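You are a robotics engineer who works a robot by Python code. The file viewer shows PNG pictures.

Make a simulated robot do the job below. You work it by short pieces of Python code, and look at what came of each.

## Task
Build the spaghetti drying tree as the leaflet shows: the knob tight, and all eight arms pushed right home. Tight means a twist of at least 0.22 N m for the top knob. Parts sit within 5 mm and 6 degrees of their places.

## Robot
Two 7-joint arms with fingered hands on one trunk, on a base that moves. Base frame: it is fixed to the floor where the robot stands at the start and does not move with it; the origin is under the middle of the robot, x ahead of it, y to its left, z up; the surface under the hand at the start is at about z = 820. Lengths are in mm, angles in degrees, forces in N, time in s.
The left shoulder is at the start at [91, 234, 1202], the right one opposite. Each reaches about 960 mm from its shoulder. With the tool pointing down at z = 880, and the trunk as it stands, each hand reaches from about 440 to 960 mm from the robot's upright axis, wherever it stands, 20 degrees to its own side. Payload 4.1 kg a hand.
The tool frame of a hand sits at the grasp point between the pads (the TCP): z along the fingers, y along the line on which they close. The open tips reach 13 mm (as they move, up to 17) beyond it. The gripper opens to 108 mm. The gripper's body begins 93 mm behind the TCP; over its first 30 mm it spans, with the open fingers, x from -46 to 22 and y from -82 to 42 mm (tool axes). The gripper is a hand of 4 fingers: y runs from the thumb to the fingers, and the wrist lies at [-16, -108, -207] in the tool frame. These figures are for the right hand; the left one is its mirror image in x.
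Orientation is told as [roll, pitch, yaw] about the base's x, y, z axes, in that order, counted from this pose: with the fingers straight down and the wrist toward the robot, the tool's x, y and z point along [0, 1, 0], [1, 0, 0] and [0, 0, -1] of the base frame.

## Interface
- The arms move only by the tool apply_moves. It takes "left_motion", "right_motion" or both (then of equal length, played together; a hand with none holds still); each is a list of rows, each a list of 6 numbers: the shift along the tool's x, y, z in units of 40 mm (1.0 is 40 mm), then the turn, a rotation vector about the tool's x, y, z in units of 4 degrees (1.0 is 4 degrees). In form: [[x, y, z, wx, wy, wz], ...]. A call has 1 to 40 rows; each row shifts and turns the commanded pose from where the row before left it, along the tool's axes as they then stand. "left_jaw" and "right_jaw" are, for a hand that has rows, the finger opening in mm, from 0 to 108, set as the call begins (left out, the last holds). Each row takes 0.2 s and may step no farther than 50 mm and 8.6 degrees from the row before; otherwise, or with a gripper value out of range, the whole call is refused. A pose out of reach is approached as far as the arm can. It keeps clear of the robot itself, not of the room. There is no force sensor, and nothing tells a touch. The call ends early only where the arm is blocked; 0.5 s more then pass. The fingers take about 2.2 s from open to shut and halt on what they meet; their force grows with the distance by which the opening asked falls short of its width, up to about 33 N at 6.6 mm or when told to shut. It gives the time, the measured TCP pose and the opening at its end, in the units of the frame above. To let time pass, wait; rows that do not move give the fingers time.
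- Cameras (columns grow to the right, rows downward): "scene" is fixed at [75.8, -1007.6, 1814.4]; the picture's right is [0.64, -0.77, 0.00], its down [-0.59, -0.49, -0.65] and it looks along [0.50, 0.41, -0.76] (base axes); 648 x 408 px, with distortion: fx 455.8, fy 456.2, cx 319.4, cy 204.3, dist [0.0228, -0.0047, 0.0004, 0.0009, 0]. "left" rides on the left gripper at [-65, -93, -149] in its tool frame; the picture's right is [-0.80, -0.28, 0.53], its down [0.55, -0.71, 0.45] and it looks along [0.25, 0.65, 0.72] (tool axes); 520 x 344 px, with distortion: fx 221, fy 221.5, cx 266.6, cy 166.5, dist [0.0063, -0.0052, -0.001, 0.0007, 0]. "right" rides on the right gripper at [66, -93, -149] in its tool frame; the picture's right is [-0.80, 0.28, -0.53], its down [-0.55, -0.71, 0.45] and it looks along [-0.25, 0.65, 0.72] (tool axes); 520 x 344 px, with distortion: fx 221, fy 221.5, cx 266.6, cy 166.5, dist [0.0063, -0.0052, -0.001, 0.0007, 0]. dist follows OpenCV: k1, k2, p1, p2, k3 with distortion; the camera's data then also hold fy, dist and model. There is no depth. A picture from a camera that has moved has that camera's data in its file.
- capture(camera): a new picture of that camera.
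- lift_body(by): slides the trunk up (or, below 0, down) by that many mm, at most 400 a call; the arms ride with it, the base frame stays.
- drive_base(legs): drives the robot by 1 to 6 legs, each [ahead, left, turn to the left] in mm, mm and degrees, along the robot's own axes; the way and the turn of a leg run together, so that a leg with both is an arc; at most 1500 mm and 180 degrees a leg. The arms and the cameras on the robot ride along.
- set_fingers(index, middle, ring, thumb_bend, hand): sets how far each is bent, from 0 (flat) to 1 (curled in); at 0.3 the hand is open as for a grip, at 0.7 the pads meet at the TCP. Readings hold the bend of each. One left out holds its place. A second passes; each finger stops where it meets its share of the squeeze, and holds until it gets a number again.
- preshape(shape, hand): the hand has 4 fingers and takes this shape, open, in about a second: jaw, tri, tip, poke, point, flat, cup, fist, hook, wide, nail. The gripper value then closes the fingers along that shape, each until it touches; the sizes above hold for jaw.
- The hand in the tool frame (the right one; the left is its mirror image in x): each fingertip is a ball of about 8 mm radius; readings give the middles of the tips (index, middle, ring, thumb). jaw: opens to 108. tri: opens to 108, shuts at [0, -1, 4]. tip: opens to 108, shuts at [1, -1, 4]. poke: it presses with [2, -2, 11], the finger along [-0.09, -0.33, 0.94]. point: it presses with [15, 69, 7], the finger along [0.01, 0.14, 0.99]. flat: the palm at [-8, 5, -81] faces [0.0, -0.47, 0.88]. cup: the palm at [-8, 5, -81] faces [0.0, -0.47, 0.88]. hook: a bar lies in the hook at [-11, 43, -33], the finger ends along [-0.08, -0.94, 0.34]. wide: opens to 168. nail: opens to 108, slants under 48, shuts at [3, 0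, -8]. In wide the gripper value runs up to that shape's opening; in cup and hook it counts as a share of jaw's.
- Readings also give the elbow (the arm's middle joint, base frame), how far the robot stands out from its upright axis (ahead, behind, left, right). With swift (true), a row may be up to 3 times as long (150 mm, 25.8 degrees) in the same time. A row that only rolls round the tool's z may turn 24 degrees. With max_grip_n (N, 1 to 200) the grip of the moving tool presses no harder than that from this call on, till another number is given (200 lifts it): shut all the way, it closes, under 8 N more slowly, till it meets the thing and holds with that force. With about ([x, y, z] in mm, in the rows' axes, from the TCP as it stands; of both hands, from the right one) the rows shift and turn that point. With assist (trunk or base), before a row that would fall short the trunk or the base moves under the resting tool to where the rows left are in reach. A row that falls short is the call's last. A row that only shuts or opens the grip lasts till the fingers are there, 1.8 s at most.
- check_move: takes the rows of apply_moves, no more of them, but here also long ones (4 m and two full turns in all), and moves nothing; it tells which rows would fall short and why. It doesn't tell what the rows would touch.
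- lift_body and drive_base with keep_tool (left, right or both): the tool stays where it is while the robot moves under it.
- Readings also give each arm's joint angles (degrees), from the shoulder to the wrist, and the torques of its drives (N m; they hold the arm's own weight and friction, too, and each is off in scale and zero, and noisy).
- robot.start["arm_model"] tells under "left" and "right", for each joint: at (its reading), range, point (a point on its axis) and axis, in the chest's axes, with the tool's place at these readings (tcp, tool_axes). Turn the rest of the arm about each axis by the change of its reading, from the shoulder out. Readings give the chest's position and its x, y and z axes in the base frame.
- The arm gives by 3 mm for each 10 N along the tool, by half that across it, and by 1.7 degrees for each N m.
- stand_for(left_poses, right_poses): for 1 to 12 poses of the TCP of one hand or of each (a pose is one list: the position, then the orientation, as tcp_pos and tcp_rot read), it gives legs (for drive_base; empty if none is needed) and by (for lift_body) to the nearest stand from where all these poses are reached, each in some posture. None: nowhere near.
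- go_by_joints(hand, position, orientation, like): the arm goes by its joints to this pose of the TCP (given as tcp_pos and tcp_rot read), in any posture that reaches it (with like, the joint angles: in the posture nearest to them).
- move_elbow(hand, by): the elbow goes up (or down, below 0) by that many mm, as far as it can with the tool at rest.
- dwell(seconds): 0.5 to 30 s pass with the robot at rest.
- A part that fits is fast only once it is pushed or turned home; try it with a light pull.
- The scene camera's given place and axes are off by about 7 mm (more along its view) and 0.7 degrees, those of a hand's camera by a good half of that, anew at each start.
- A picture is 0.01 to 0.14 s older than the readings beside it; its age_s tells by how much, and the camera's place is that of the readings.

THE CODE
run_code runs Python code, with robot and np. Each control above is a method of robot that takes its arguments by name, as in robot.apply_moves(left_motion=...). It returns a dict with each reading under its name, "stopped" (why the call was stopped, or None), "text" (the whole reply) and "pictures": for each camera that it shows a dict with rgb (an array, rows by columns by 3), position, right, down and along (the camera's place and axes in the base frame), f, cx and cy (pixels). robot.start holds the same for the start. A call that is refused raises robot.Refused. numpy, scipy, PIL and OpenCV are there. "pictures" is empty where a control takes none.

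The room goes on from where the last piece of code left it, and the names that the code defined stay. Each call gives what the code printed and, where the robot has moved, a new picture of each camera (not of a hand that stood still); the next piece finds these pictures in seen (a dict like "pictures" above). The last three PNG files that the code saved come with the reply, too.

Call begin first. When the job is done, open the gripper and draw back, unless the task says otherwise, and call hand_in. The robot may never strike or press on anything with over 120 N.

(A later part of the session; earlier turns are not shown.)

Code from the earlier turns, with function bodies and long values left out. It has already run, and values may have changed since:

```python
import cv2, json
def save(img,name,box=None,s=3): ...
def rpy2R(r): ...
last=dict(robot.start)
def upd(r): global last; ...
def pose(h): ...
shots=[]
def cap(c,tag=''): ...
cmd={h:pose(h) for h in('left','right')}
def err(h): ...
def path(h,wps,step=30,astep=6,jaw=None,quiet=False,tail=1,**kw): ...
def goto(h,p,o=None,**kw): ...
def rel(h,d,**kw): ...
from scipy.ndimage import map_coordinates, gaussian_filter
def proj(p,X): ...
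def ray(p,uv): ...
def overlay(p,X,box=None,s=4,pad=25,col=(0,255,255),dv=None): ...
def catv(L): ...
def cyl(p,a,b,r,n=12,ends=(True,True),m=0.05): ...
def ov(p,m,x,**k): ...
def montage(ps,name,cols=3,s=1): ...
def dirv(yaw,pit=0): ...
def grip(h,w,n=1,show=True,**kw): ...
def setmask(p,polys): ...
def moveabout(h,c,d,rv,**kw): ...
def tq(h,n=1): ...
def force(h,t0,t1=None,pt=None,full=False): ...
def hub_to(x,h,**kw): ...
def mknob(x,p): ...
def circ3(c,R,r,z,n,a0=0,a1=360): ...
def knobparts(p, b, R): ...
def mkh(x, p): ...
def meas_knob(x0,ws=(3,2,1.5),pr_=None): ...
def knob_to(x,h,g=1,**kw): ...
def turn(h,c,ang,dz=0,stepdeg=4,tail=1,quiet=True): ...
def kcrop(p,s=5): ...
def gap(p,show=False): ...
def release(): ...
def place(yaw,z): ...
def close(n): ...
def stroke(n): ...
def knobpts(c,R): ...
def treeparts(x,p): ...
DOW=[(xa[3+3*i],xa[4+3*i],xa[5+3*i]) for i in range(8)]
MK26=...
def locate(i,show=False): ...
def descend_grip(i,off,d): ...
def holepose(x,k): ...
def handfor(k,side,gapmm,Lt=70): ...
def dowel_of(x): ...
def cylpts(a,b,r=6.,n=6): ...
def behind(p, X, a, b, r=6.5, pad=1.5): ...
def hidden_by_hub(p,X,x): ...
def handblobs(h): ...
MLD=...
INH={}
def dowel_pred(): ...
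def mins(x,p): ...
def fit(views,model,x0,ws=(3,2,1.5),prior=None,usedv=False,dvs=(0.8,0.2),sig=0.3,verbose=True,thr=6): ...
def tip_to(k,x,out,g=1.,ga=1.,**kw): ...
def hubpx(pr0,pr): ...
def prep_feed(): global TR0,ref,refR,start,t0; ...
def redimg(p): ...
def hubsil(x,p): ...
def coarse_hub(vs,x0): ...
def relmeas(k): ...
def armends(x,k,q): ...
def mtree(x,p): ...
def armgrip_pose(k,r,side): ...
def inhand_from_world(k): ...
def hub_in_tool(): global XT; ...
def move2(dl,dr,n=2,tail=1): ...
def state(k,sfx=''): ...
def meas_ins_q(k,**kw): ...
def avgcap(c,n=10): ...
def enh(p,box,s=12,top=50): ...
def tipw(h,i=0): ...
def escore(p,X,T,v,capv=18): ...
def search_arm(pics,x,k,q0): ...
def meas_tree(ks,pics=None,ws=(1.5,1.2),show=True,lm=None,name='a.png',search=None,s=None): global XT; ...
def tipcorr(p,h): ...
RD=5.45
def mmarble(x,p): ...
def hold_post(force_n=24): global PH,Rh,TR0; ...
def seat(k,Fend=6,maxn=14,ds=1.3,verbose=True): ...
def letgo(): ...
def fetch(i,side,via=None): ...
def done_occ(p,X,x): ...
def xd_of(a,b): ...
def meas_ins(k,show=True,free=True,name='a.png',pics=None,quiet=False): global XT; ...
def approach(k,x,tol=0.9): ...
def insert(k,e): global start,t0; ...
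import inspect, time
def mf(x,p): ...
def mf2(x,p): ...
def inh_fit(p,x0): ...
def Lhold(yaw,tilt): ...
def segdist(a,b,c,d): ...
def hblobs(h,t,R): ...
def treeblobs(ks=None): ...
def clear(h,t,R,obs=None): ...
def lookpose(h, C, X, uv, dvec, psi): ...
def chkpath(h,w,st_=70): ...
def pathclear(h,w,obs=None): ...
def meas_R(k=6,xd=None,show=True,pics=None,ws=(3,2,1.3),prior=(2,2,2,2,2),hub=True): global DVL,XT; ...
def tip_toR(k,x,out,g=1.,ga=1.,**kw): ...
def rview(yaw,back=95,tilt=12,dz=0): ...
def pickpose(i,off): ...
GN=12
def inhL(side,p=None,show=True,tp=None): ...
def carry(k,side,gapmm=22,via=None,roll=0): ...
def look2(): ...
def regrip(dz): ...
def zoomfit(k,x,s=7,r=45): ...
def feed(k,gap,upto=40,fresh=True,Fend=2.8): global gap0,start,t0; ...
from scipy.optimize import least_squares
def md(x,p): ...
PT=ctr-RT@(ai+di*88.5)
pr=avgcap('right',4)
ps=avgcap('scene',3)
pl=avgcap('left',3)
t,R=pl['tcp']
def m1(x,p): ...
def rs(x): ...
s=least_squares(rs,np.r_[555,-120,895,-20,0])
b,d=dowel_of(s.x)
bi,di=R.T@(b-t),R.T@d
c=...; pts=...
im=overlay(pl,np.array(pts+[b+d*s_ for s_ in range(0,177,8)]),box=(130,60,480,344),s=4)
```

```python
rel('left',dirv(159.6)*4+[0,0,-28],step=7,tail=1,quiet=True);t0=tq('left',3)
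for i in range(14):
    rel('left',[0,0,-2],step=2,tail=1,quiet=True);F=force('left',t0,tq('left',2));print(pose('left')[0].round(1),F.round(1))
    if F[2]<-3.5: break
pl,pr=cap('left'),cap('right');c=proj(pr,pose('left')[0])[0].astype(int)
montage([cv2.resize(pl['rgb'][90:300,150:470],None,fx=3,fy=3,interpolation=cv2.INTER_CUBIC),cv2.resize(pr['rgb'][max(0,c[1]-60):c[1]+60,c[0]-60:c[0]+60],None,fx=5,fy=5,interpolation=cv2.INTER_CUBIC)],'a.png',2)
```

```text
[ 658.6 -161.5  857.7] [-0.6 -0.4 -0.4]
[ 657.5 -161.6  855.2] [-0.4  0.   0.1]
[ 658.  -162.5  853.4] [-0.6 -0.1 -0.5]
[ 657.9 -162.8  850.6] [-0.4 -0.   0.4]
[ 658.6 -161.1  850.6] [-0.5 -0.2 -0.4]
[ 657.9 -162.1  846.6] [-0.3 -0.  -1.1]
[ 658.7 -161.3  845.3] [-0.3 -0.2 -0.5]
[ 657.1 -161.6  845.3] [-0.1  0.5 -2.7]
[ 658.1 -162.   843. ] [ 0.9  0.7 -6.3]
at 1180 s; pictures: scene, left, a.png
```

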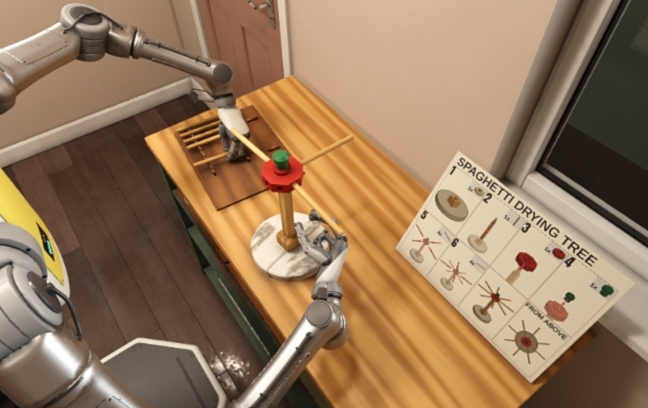

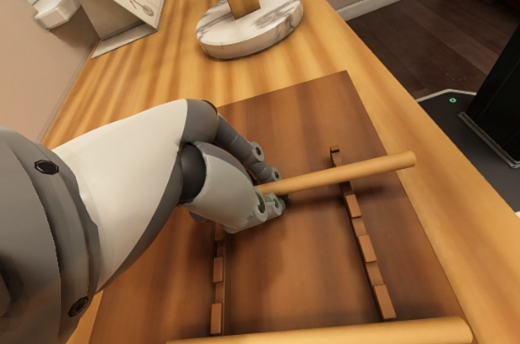

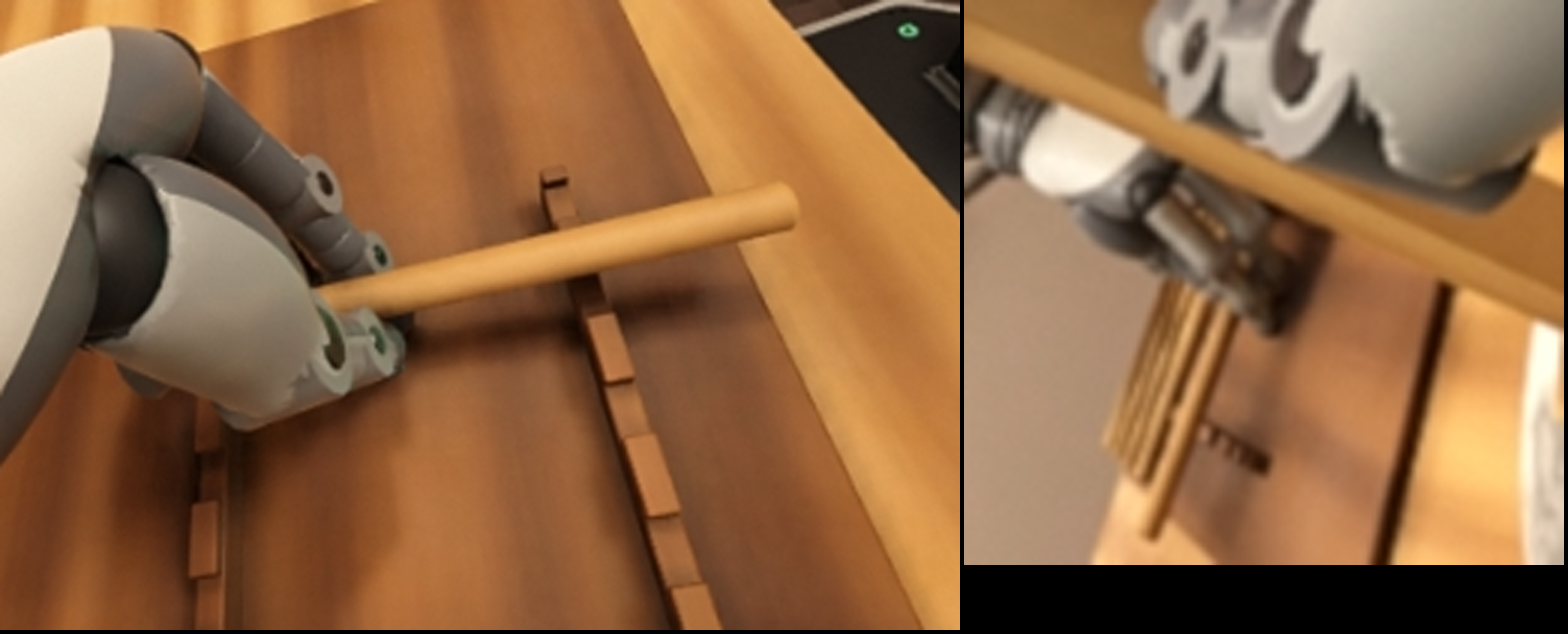

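```python
rel('left',[0,0,2.5],tail=0,quiet=True)
moveabout('left',cmd['left'][0]+[0,0,-4],dirv(-20.4)*3,-np.cross(dirv(159.6),[0,0,1])*13,step=2,astep=1.5,tail=1);print(force('left',t0))
ims=[cap('left')]
for wv in(3.5,7,11,15,22):
    grip('left',wv,2,max_grip_n=5);ims.append(cap('left'))
montage([p['rgb'][110:290,150:450] for p in ims],'a.png',3,1.75)
```

```text
left pos [659.5, -162.2, 844.6] rot [-3.3, 0.9, -96.0] err [-1.2 -2.5  2. ] [-0.1 -0.  -0.4] w 0.0 q [ 66  61 -89  87 126 -41 -66] t 1183.4
[ 0.14 -0.96 -2.98]
left w 2.6 tips [[-9.1, 9.0, 3.8], [10.3, 9.5, 3.8], [27.8, -6.8, -61.3], [-1.1, -10.0, 4.4]] bend [0.69, 0.69, 0.96, 0.7]
left w 7.5 tips [[-8.8, 11.3, 3.5], [10.5, 10.9, 4.6], [26.8, -7.4, -59.8], [0.7, -12.7, 2.6]] bend [0.68, 0.68, 0.95, 0.68]
left w 11.1 tips [[-8.7, 13.5, 3.5], [9.5, 12.7, 3.5], [26.8, -7.4, -59.8], [-0.1, -13.4, 2.8]] bend [0.66, 0.66, 0.95, 0.66]
left w 14.6 tips [[-9.1, 14.9, 4.4], [9.9, 15.3, 3.6], [26.8, -7.4, -59.8], [0.4, -16.3, 3.1]] bend [0.65, 0.65, 0.95, 0.65]
left w 21.1 tips [[-8.9, 18.6, 4.4], [9.5, 18.9, 3.9], [26.8, -7.4, -59.8], [0.9, -18.9, 3.0]] bend [0.62, 0.62, 0.95, 0.63]
at 1188 s; pictures: scene, left, a.png
```

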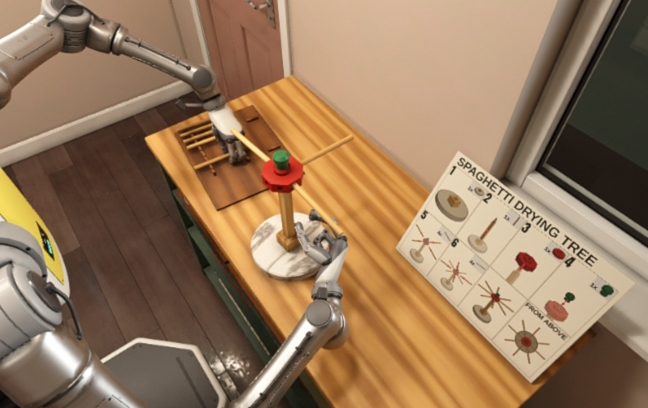

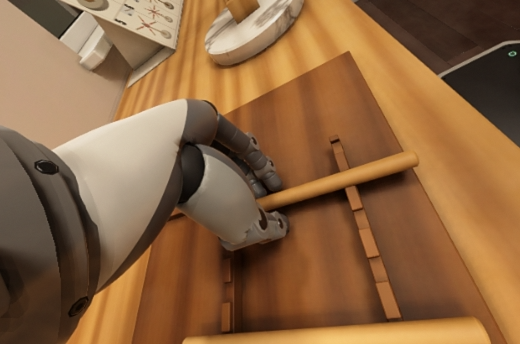

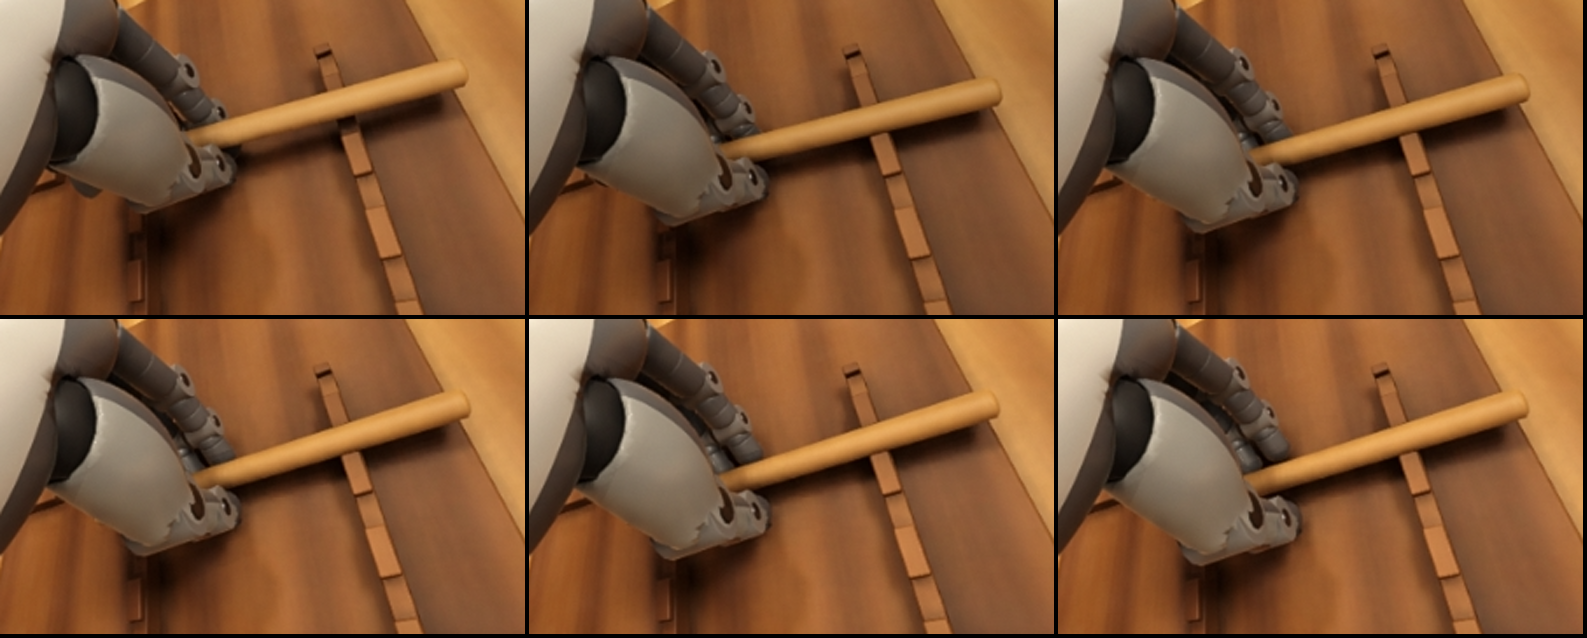

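```python
grip('left',26,1,show=False,max_grip_n=12)
rel('left',[0,0,40],step=8,tail=0,quiet=True)
DOW[1]=(DOW[1][0]-12*np.cos(np.radians(-20.4)),DOW[1][1]-12*np.sin(np.radians(-20.4)),DOW[1][2])
ZG=852.4
def pickpose(i,off):
    c=np.r_[DOW[i][:2],ZG];R=rpy2R([0,0,DOW[i][2]-90]);return c+R[:,0]*off,R
def locate(i,show=False,js=None):
    p=cap('left');setmask(p,[MK26]);js=js or list(range(i,min(8,i+3)))
    def m(x,p):
        out=[]
        for j in js:
            c=np.r_[DOW[j][:2],847.5]+x[:3];d=dirv(DOW[j][2]+x[3]);out+=cyl(p,c-d*89,c+d*89,RD-.15,20)
        return catv(out)
    dd=dirv(DOW[i][2]);ss=np.cross([0,0,1],dd)
    def es(x,part):
        X,T,v=m(x,p);v=v.copy().reshape(len(js),-1)
        if part: v[:,:40]=False
        return escore(p,X,T,v.ravel())
    x0=max([np.r_[ss*s_,0] for s_ in np.arange(-7,7.1,.5)],key=lambda x:es(x,0));x0=max([x0+np.r_[dd*s_,0] for s_ in np.arange(-8,8.1,.5)],key=lambda x:es(x,1))
    x,sd=fit([p],m,x0,ws=(2,1.5),prior=[2,2,0.3,.5],verbose=False,thr=4);print('dowel',i,'offset',x[:4].round(1),fit.q)
    if show: montage([ov(p,m,x[:4],s=3)],'b.png',1)
    return np.r_[x[:2],0]
def descend_grip(i,off,d):
    P,R=pickpose(i,off);P=P+d
    grip('left',22,2,show=False);ty=last['left_fingertips'][3][1];sh=-ty-15.5
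    goto('left',P+R[:,1]*sh+[0,0,15],R,step=8,tail=1,quiet=True);e=err('left')[0];t0=tq('left',2)
    goto('left',P+R[:,1]*sh-0.6*e,R,step=4,tail=1,quiet=True);F=force('left',t0)
    print('down: off in tool',(R.T@(pose('left')[0]-P)).round(1),'sh',round(sh,1),'F',F.round(1))
    if F[2]<-6: return False
    goto('left',cmd['left'][0]-R[:,1]*(R[:,1]@(pose('left')[0]-P))*0.8-[0,0,0.7*(pose('left')[0][2]-ZG)],R,step=1.5,jaw=14,tail=1,quiet=True,max_grip_n=8)
    for j in range(5):
        o=R.T@(pose('left')[0]-P);print('  trim',o.round(1))
        if abs(o[2])<0.75 and abs(o[1])<1.8: break
        rel('left',-0.55*(R[:,1]*o[1]+R[:,2]*o[2]),step=2,tail=1,quiet=True)
    grip('left',0,1,show=False,max_grip_n=8);grip('left',0,2,show=False,max_grip_n=GN);print('closed at',pose('left')[0],last['left_grip_width'])
    rel('left',[0,0,25],step=5,tail=1,quiet=True);print('lifted',last['left_grip_width'],np.array(last['left_fingertips'])[[0,1,3]].ravel());return True
P_,R_=pickpose(1,20);goto('left',P_+[0,0,31]+R_[:,1]*4,R_,step=10,astep=4,tail=2)
d=locate(1,True,js=[1])
```

```text
left pos [652.5, -170.9, 886.6] rot [-0.1, -0.2, -110.6] err [-1.  -4.1  3.2] [-0.2  0.2 -0.2] w 25.8 q [ 67  62 -85  90 126 -51 -77] t 1191.3
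dowel 1 offset [3.3 1.  0.3 0.1] [(32, 0.32)]
at 1191 s; pictures: scene, left, b.png
```

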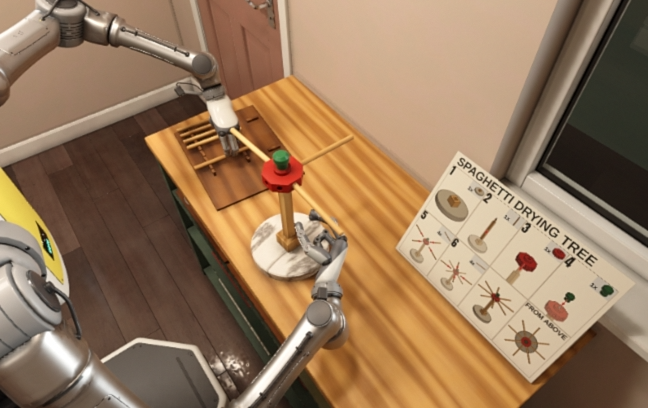

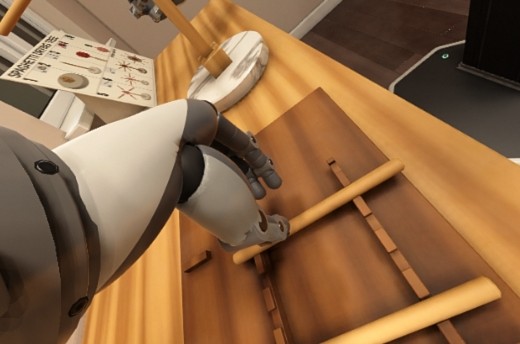

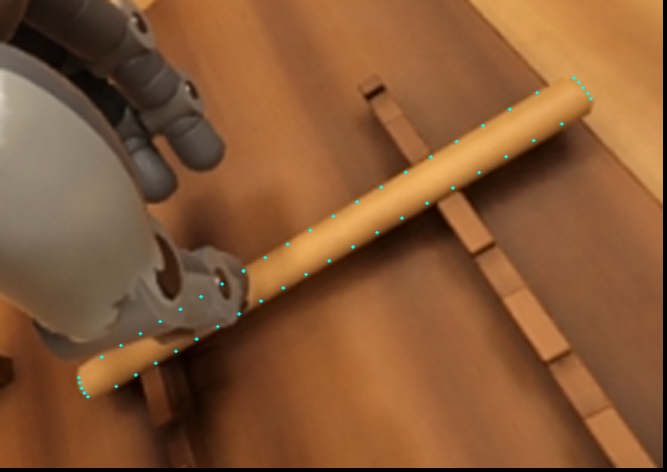

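```python
GN=10
if descend_grip(1,20,d):
    x=inhL(-1,avgcap('left',3))
```

```text
down: off in tool [-0.1  4.5 -0.1] sh 2.6 F [-0.4  0.2  0.2]
  trim [ 0.9  0.5 -0.3]
closed at [ 658.7 -162.7  852.7] 9.6
lifted 8.9 [ -9.7  11.6   4.1   9.8  12.4   4.1  -0.3 -12.    3.4]
in hand x,y,z,yaw,pitch [-0.4 -0.  -4.1 -0.1 -2.8] [(33, 0.38)] tips z [4.1 4.1 3.4] w 8.9
at 1199 s; pictures: scene, left, a.png
```

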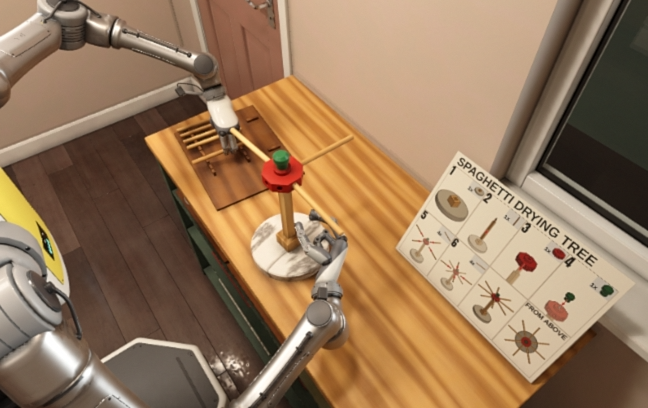

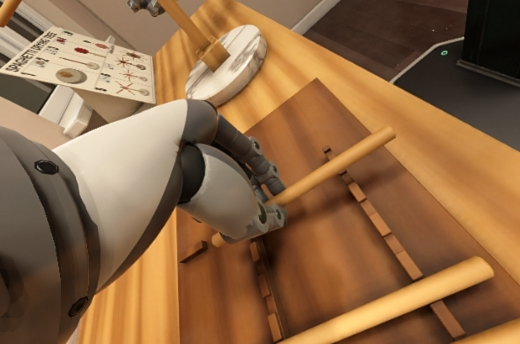

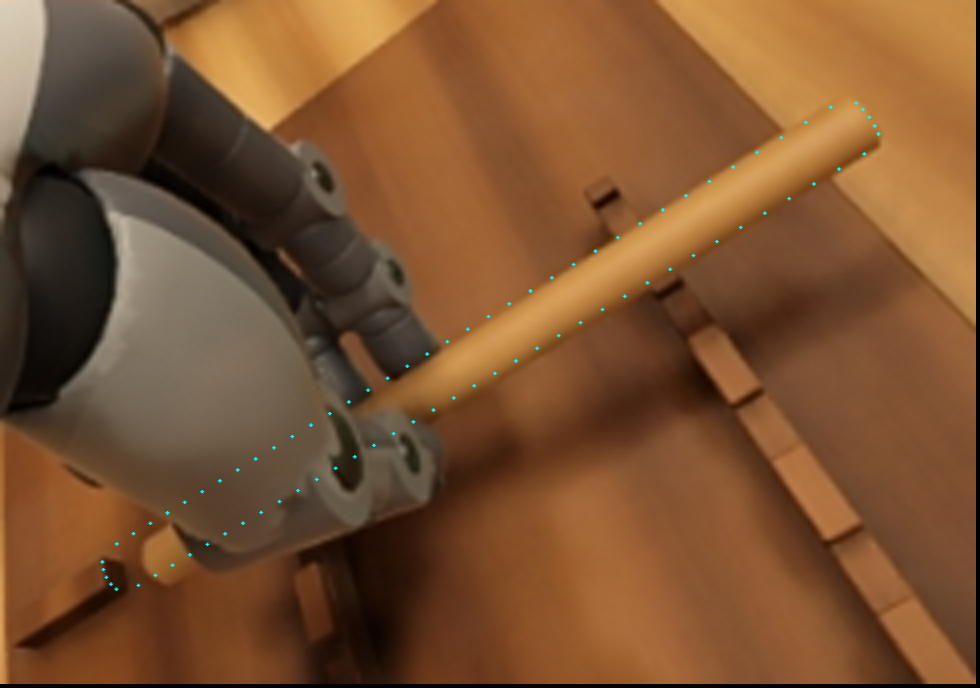

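```python
def inhL(side,p=None,show=True,tp=None,L=177.5):
    p=p or cap('left');setmask(p,[MLD]);t,R=p['tcp'];tp=np.array(last['left_fingertips']) if tp is None else tp;ym=((tp[0,1]+tp[1,1])/2+tp[3,1])/2
    p.pop('dv',None)
    def ends(x):
        c=t+R@x[:3];d=R@(np.array([1,np.radians(x[3]),np.radians(x[4])]));d/=np.linalg.norm(d);return c-d*(L/2-20*side),c+d*(L/2+20*side)
    def m(x,p): return catv(cyl(p,*ends(x),RD-.2,36,m=0.015))
    im=gaussian_filter(p['rgb'].astype(np.float32),(0.6,0.6,0));f=(im[...,1]+im[...,0]*.5-im[...,2]*.7).astype(np.float32)
    def samp(X):
        u=proj(p,X).astype(np.float32);ok=p['mask'][np.clip(u[:,1].astype(int),0,343),np.clip(u[:,0].astype(int),0,519)]>0
        return cv2.remap(f,u[:,:1],u[:,1:],cv2.INTER_LINEAR)[:,0],ok
    def sc(x):
        a,b=ends(x);d=(b-a)/L;Xi=catv(cyl(p,a+d*1.1,b-d*1.1,RD-1.1,24))[0];Xo=catv(cyl(p,a-d*1.1,b+d*1.1,RD+.8,24))[0]
        (fi,o1),(fo,o2)=samp(Xi),samp(Xo);g=np.tanh((fi-fo)/30)*(o1&o2);g=np.where(g>0,g,-.4*g);g[48:]*=2;return g.sum()
    G=[np.array([xx,ym,z,0,a]) for xx in np.arange(-8,8.1,2) for z in np.arange(-6,9,1.5) for a in np.arange(-4,4.1,1)];G.sort(key=sc,reverse=True)
    x0=max([g+[dx,0,dz,0,da] for g in G[:3] for dx in(-1,0,1) for dz in(-.7,0,.7) for da in(-.5,0,.5)],key=sc)
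    x,sd=fit([p],m,x0,ws=(1.5,1.3),prior=[1,.1,1,.3,.7],thr=4,verbose=False)
    print('in hand x,y,z,yaw,pitch',x0.round(1),'->',x[:5].round(1),fit.q,'tips z',tp[[0,1,3],2],'w',last['left_grip_width'])
    if show: montage([ov(p,m,x[:5],s=4)],'a.png',1)
    d=np.array([1,np.radians(x[3]),np.radians(x[4])]);d/=np.linalg.norm(d);INH['d']=d*side;INH['tip']=x[:3]-side*d*(L/2-20)
    return x[:5]
x=inhL(-1,shots[-1])
```

```text
in hand x,y,z,yaw,pitch [-5.   0.  -0.7  0.   1. ] -> [-6.   0.  -1.6  0.1  0.8] [(32, 0.25)] tips z [4.1 4.1 3.4] w 8.9
at 1199 s; pictures: a.png
```

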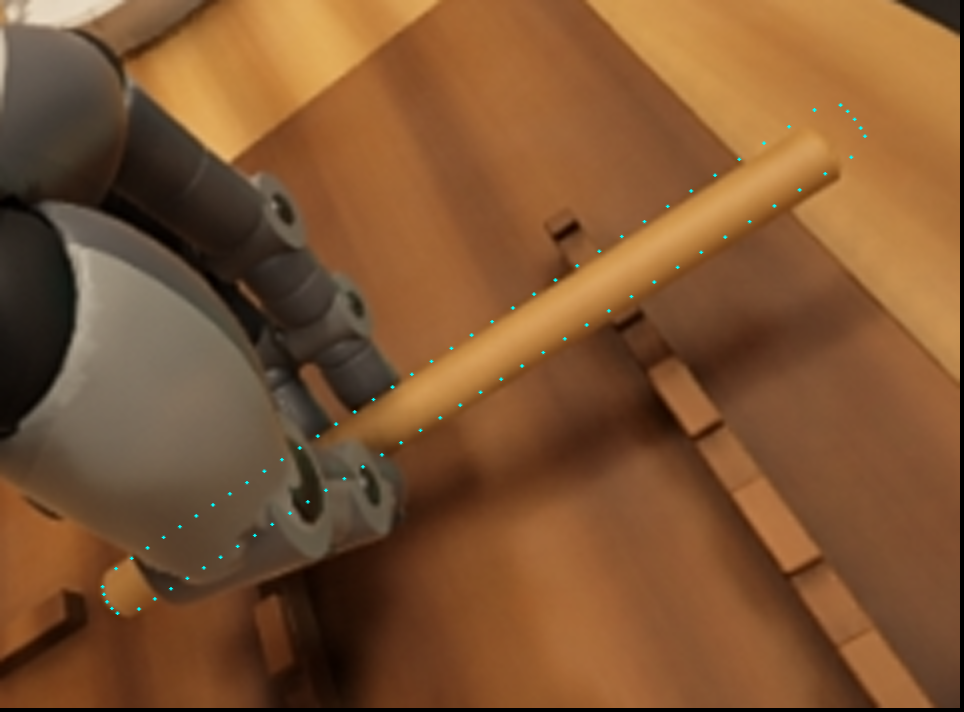

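```python
pl=shots[-1];pr=avgcap('right',4);t,R=pl['tcp'];c=proj(pr,t)[0].astype(int);print(c)
def grid(p,box,s):
    im=cv2.resize(p['rgb'][box[1]:box[3],box[0]:box[2]],None,fx=s,fy=s,interpolation=cv2.INTER_CUBIC)
    for u in range((box[0]+9)//10*10,box[2],10):
        X=int((u-box[0]+.5)*s);cv2.line(im,(X,0),(X,8),(0,255,255));cv2.putText(im,str(u),(X-12,20),0,.4,(0,255,255))
    for v in range((box[1]+9)//10*10,box[3],10):
        Y=int((v-box[1]+.5)*s);cv2.line(im,(0,Y),(8,Y),(0,255,255));cv2.putText(im,str(v),(10,Y+4),0,.4,(0,255,255))
    return im
montage([grid(pl,(360,110,410,160),10),grid(pl,(195,215,245,265),10),grid(pr,(c[0]-45,c[1]-45,c[0]+35,min(344,c[1]+55)),7)],'a.png',3)
for nm,xx in(('z=1',[0,0,1,0,0]),('z=4',[0,0,4,0,0])):
    cc=t+R@np.array(xx[:3],float);print(nm,proj(pl,np.array([cc-R[:,0]*108.7,cc+R[:,0]*68.7])).round(1).tolist(),proj(pr,np.array([cc-R[:,0]*108.7,cc+R[:,0]*68.7])).round(1).tolist())
```

```text
[254 286]
z=1 [[389.7, 131.8], [211.9, 244.6]] [[237.8, 336.5], [264.5, 259.6]]
z=4 [[390.3, 134.0], [214.2, 245.2]] [[239.0, 337.0], [265.4, 260.1]]
at 1199 s; pictures: a.png
```

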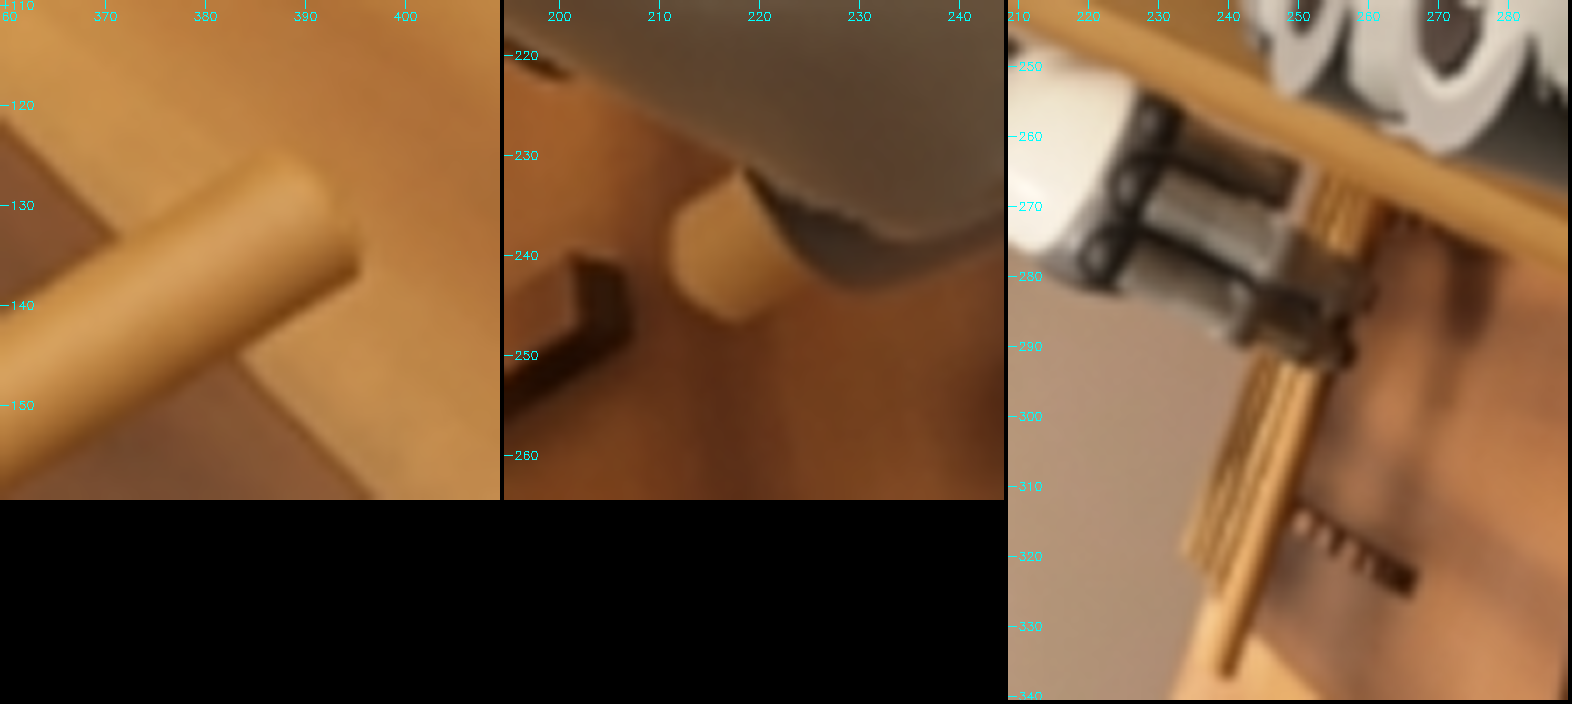

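```python
L_=[(i,p) for i,p in enumerate(shots) if p['cam']=='left']
idx=[i for i,p in L_ if 'avg' in p][-8:];print([(i,shots[i]['tcp'][0].round(0).tolist()) for i in idx])
print([(i,p['tcp'][0].round(0).tolist()) for i,p in L_ if abs(p['tcp'][0][2]-1103)<6 and p['tcp'][0][1]<-640][:6])
```

```text
[(393, [642.0, -127.0, 874.0]), (406, [688.0, -108.0, 877.0]), (407, [688.0, -107.0, 873.0]), (425, [663.0, -163.0, 887.0]), (435, [659.0, -161.0, 877.0])]
[(350, [509.0, -653.0, 1106.0]), (352, [509.0, -653.0, 1106.0])]
at 1199 s; pictures: none, as the robot has not moved
```

```python
print([(i,p['tcp'][0].round(0).tolist()) for i,p in L_ if 335<i<356])
ids=[350,393,406,407,435];nm=['popped','held','first','slipped','now']
ims=[]
for i,n_ in zip(ids,nm):
    p=shots[i];im=grid(p,(245,160,305,230),8);cv2.putText(im,n_,(300,540),0,1,(255,255,255),2)
    t,R=p['tcp'];q_={k:v for k,v in p.items() if k!='dv'}
    for sg in(-1,1):
        u=proj(q_,np.array([t+R@np.array([xx,sg*4.6,0-sg*2.9]) for xx in(-30,5)]));u=((u-[245,160]+.5)*8).astype(int);cv2.line(im,tuple(map(int,u[0])),tuple(map(int,u[1])),(0,255,255),1)
    ims.append(im)
montage(ims,'a.png',3)
```

```text
[(336, [552.0, -428.0, 1105.0]), (338, [554.0, -428.0, 1106.0]), (340, [554.0, -427.0, 1106.0]), (342, [555.0, -426.0, 1105.0]), (344, [555.0, -424.0, 1104.0]), (346, [554.0, -432.0, 1107.0]), (348, [665.0, -173.0, 888.0]), (349, [664.0, -170.0, 879.0]), (350, [509.0, -653.0, 1106.0]), (352, [509.0, -653.0, 1106.0]), (354, [514.0, -641.0, 1110.0])]
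at 1199 s; pictures: a.png
```

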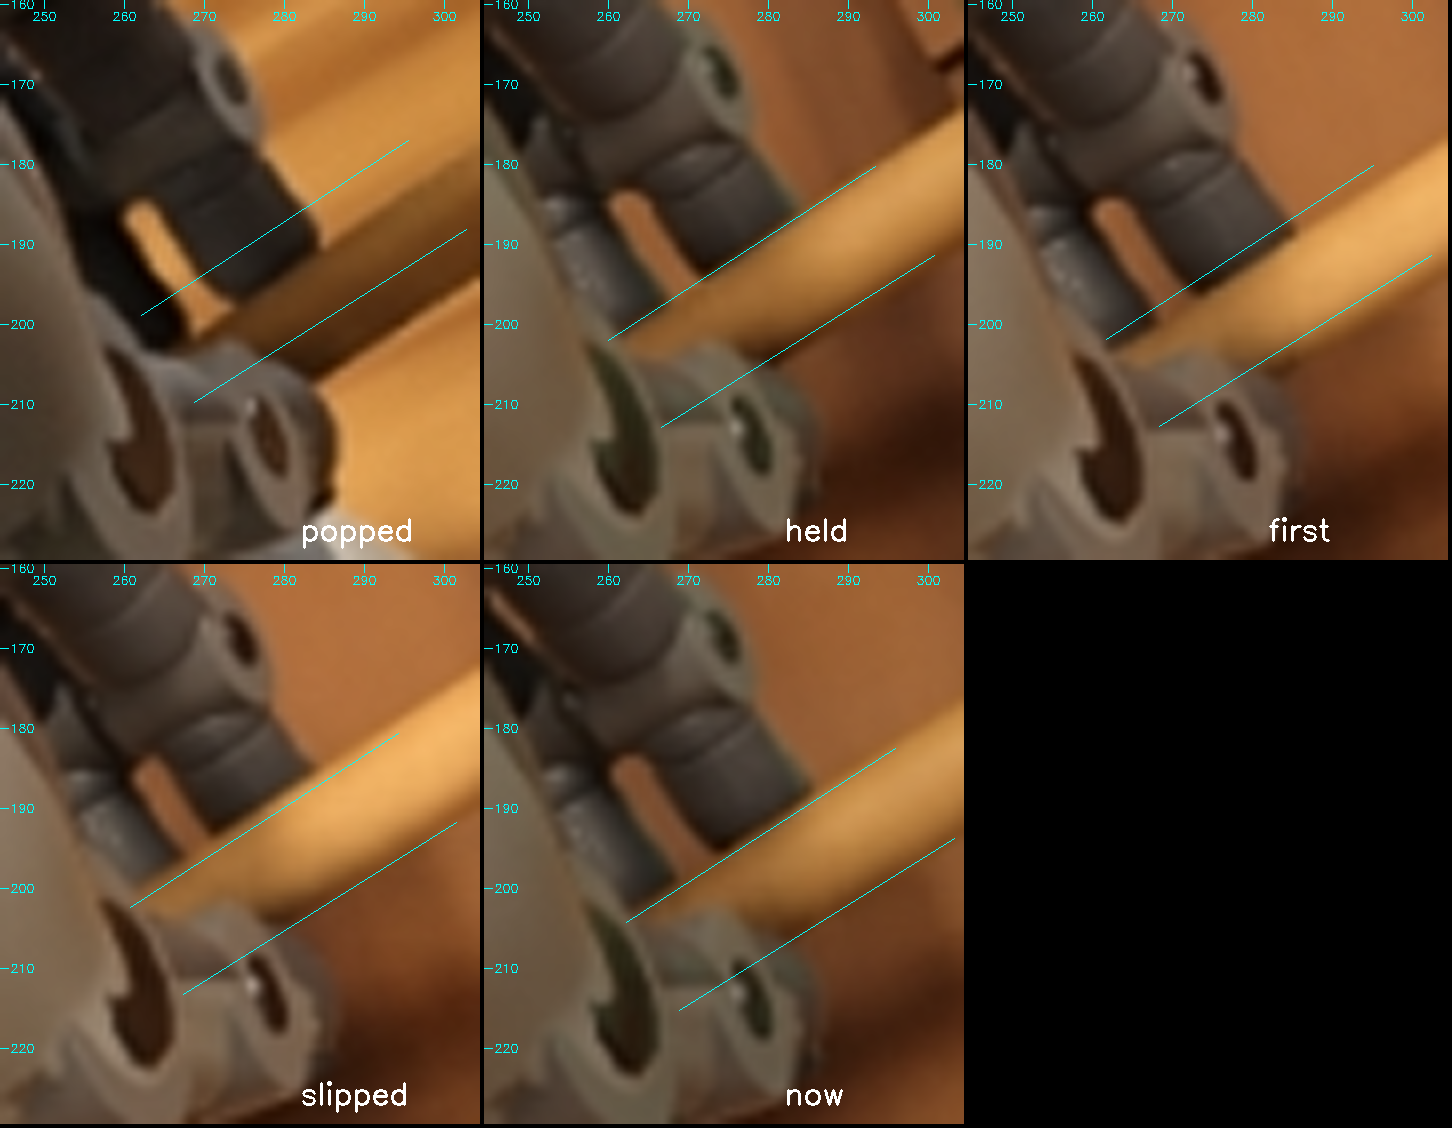

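```python
def edgev(p):
    # offset of the arm's two edges in the left picture next to the index finger, px across the arm
    im=gaussian_filter(p.get('avg',p['rgb']).astype(np.float32),(0.5,0.5,0));f=(im[...,1]+im[...,0]*.5-im[...,2]*.7).astype(np.float32)
    s_=np.arange(-14,12,.25);nn=np.array([.53,.848]);tt=np.array([.848,-.53]);prof=[]
    for a in np.arange(-3.5,3.6,.5):
        u=(np.array([277.,193])+tt*a+nn*s_[:,None]).astype(np.float32);prof.append(cv2.remap(f,u[:,:1],u[:,1:],cv2.INTER_LINEAR)[:,0])
    pr_=np.mean(prof,0);g=np.gradient(pr_);m=(s_>-7)&(s_<7);i=np.argmax(np.where(m,g,-9));w_=slice(i-3,i+4);return round(float((s_[w_]*g[w_]).sum()/g[w_].sum()),2)
print([(n_,edgev(shots[i])) for i,n_ in zip([349]+ids,['popped at pick']+nm)])
def jiggle(n=2):
    for j in range(n):
        rows=[[0.08*sx,0.08*sy,0.06*sz,0,0,0] for sx,sy,sz in[(1,0,1),(0,1,-1),(-1,0,1),(0,-1,-1)]]*9
        upd(robot.apply_moves(left_motion=rows));p=avgcap('left',2);print('t',last['time_s'],'edge',edgev(p),'w',last['left_grip_width'])
    return p
rel('left',[0,0,-10],step=5,quiet=True);p=jiggle(3)
montage([grid(q_,(245,160,305,230),8) for q_ in(shots[349],shots[435],p)],'a.png',3)
```

```text
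[('popped at pick', 1.78), ('popped', 2.53), ('held', -1.46), ('first', 1.47), ('slipped', -2.26), ('now', 1.01)]
t 1208.1 edge 1.0 w 9.9
t 1215.8 edge 1.01 w 9.9
t 1223.4 edge 1.0 w 10.3
at 1223 s; pictures: scene, left, a.png
```

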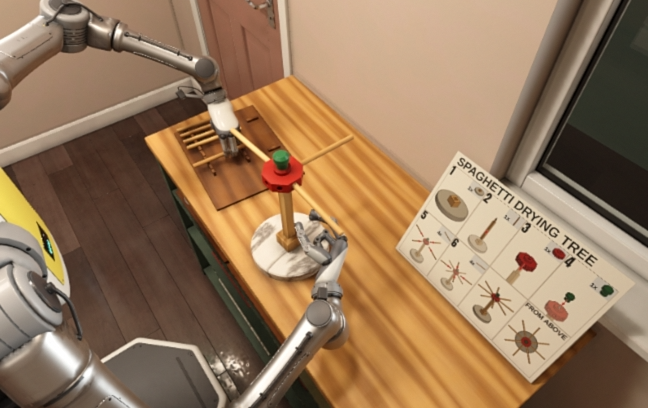

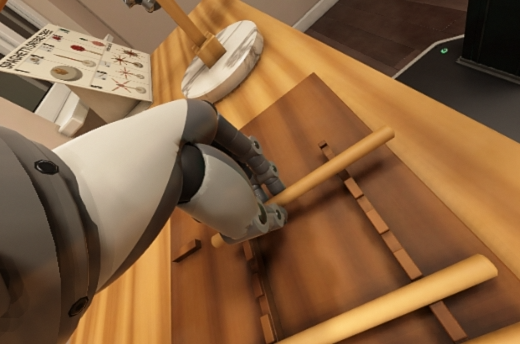

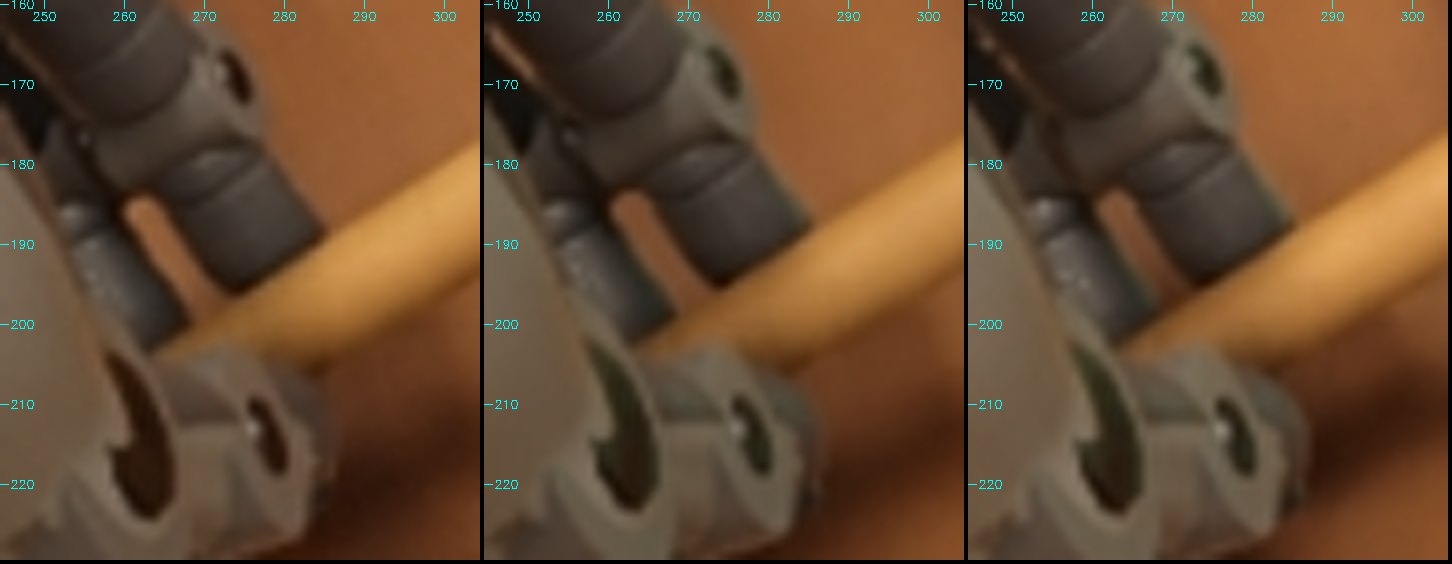

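```python
def close_trim(target=-0.2,tol=0.65,n=6):
    for j in range(n):
        grip('left',0,1,show=False,max_grip_n=8);grip('left',0,2,show=False,max_grip_n=GN);ev=edgev(avgcap('left',2));z=pose('left')[0][2]
        print('  closed at z',z,'edge',ev,'w',last['left_grip_width'])
        if abs(ev-target)<tol: return True
        grip('left',15,2,show=False,max_grip_n=8);rel('left',[0,0,-np.clip(1.0*(ev-target),-2.5,2.5)],step=2,tail=1,quiet=True)
    return False
cmd['left']=(cmd['left'][0],cmd['left'][1]);t0=tq('left',2)
rel('left',[0,0,-14],step=4,tail=1,quiet=True);print(pose('left')[0],force('left',t0))
grip('left',15,2,show=False,max_grip_n=8);rel('left',[0,0,851.2-pose('left')[0][2]],step=2,tail=1,quiet=True)
if close_trim():
    rel('left',[0,0,15],step=5,tail=1,quiet=True);p=jiggle(1);montage([grid(p,(245,160,305,230),8)],'a.png',3)
```

```text
[ 658.7 -163.   853. ] [ 0.34 -0.63 -0.33]
  closed at z 850.8 edge -0.26 w 10.4
t 1237.1 edge -0.26 w 10.5
at 1237 s; pictures: scene, a.png
```

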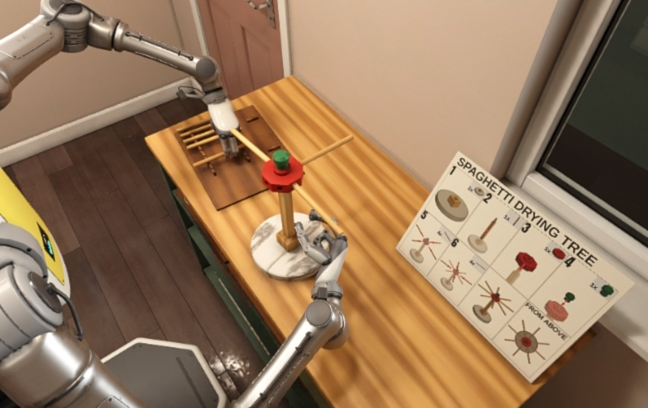

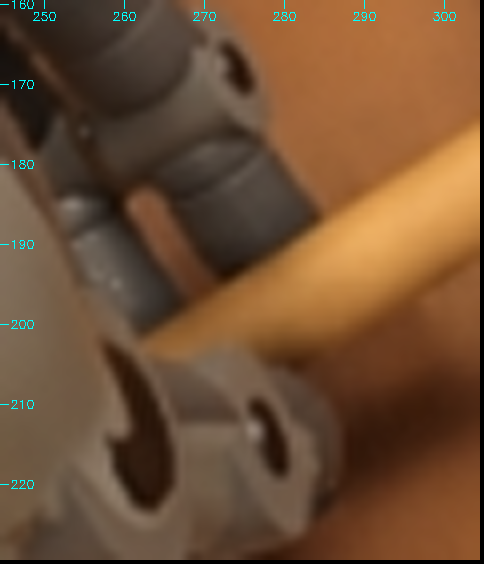

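```python
src=inspect.getsource(meas_ins)
src=src.replace("xd0=dowel_pred();a0,d0=dowel_of(xd0)","xd0=dowel_pred2(pl);a0,d0=dowel_of(xd0)")
src=src.replace("t,R=pl['tcp'];INH['tip']","oc,Rc=camfr(pl);INH['cam']=(Rc.T@(a-oc),Rc.T@d);t,R=pl['tcp'];INH['tip']")
src=src.replace("q1,fit.q)","q1,fit.q,'edge',edgev(pl),'w',last['left_grip_width'])")
def camfr(p):
    o,d1=ray(p,(266,166));d2=ray(p,(400,166))[1];a=d1/np.linalg.norm(d1);b=d2-a*(a@d2);b/=np.linalg.norm(b);return o,np.c_[a,b,np.cross(a,b)]
def dowel_pred2(pl):
    if 'cam' not in INH: return dowel_pred()
    o,R=camfr(pl);a=o+R@INH['cam'][0];return xd_of(a,a+R@INH['cam'][1])
MI_SRC=src;exec(src)
LD=177.8
INH={'tip':np.array([66,0,0.5]),'d':np.array([-1.,0,0])}
rel('left',[0,0,10],tail=0,quiet=True)
if carry(4,-1,via=[([520,-420,1205],[0,0,-100])]):
    x,e,ang=meas_ins(4);zoomfit(4,x)
```

```text
every row is in reach clear [123, 114, 64, 58, 73, 58] from right 117
left pos [405.3, -497.1, 1107.2] rot [-0.1, -0.2, -100.9] err [-1.  -1.6  4. ] [-0.2  0.1 -0.1] w 10.5 q [ 108   41 -101  130   71  -27   37] t 1248.0
w 10.5 [[-9.8, 11.6, 4.1], [9.8, 10.2, 3.0], [27.4, -5.2, -71.4], [-0.5, -12.5, 2.6]]
hub [ 537.6 -521.5 1114.     0.1    0.5  -11. ] | tip (out,side,up) [20.9  0.8  0.9] ang [-0.  1.] | in hand [71.3 -0.3  3.8] [-1.   -0.   -0.02] [(92, 0.22), (101, 0.26)] [(44, 0.31), (18, 0.25)] edge -0.22 w 10.5
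at 1248 s; pictures: scene, left, a.png, b.png
```

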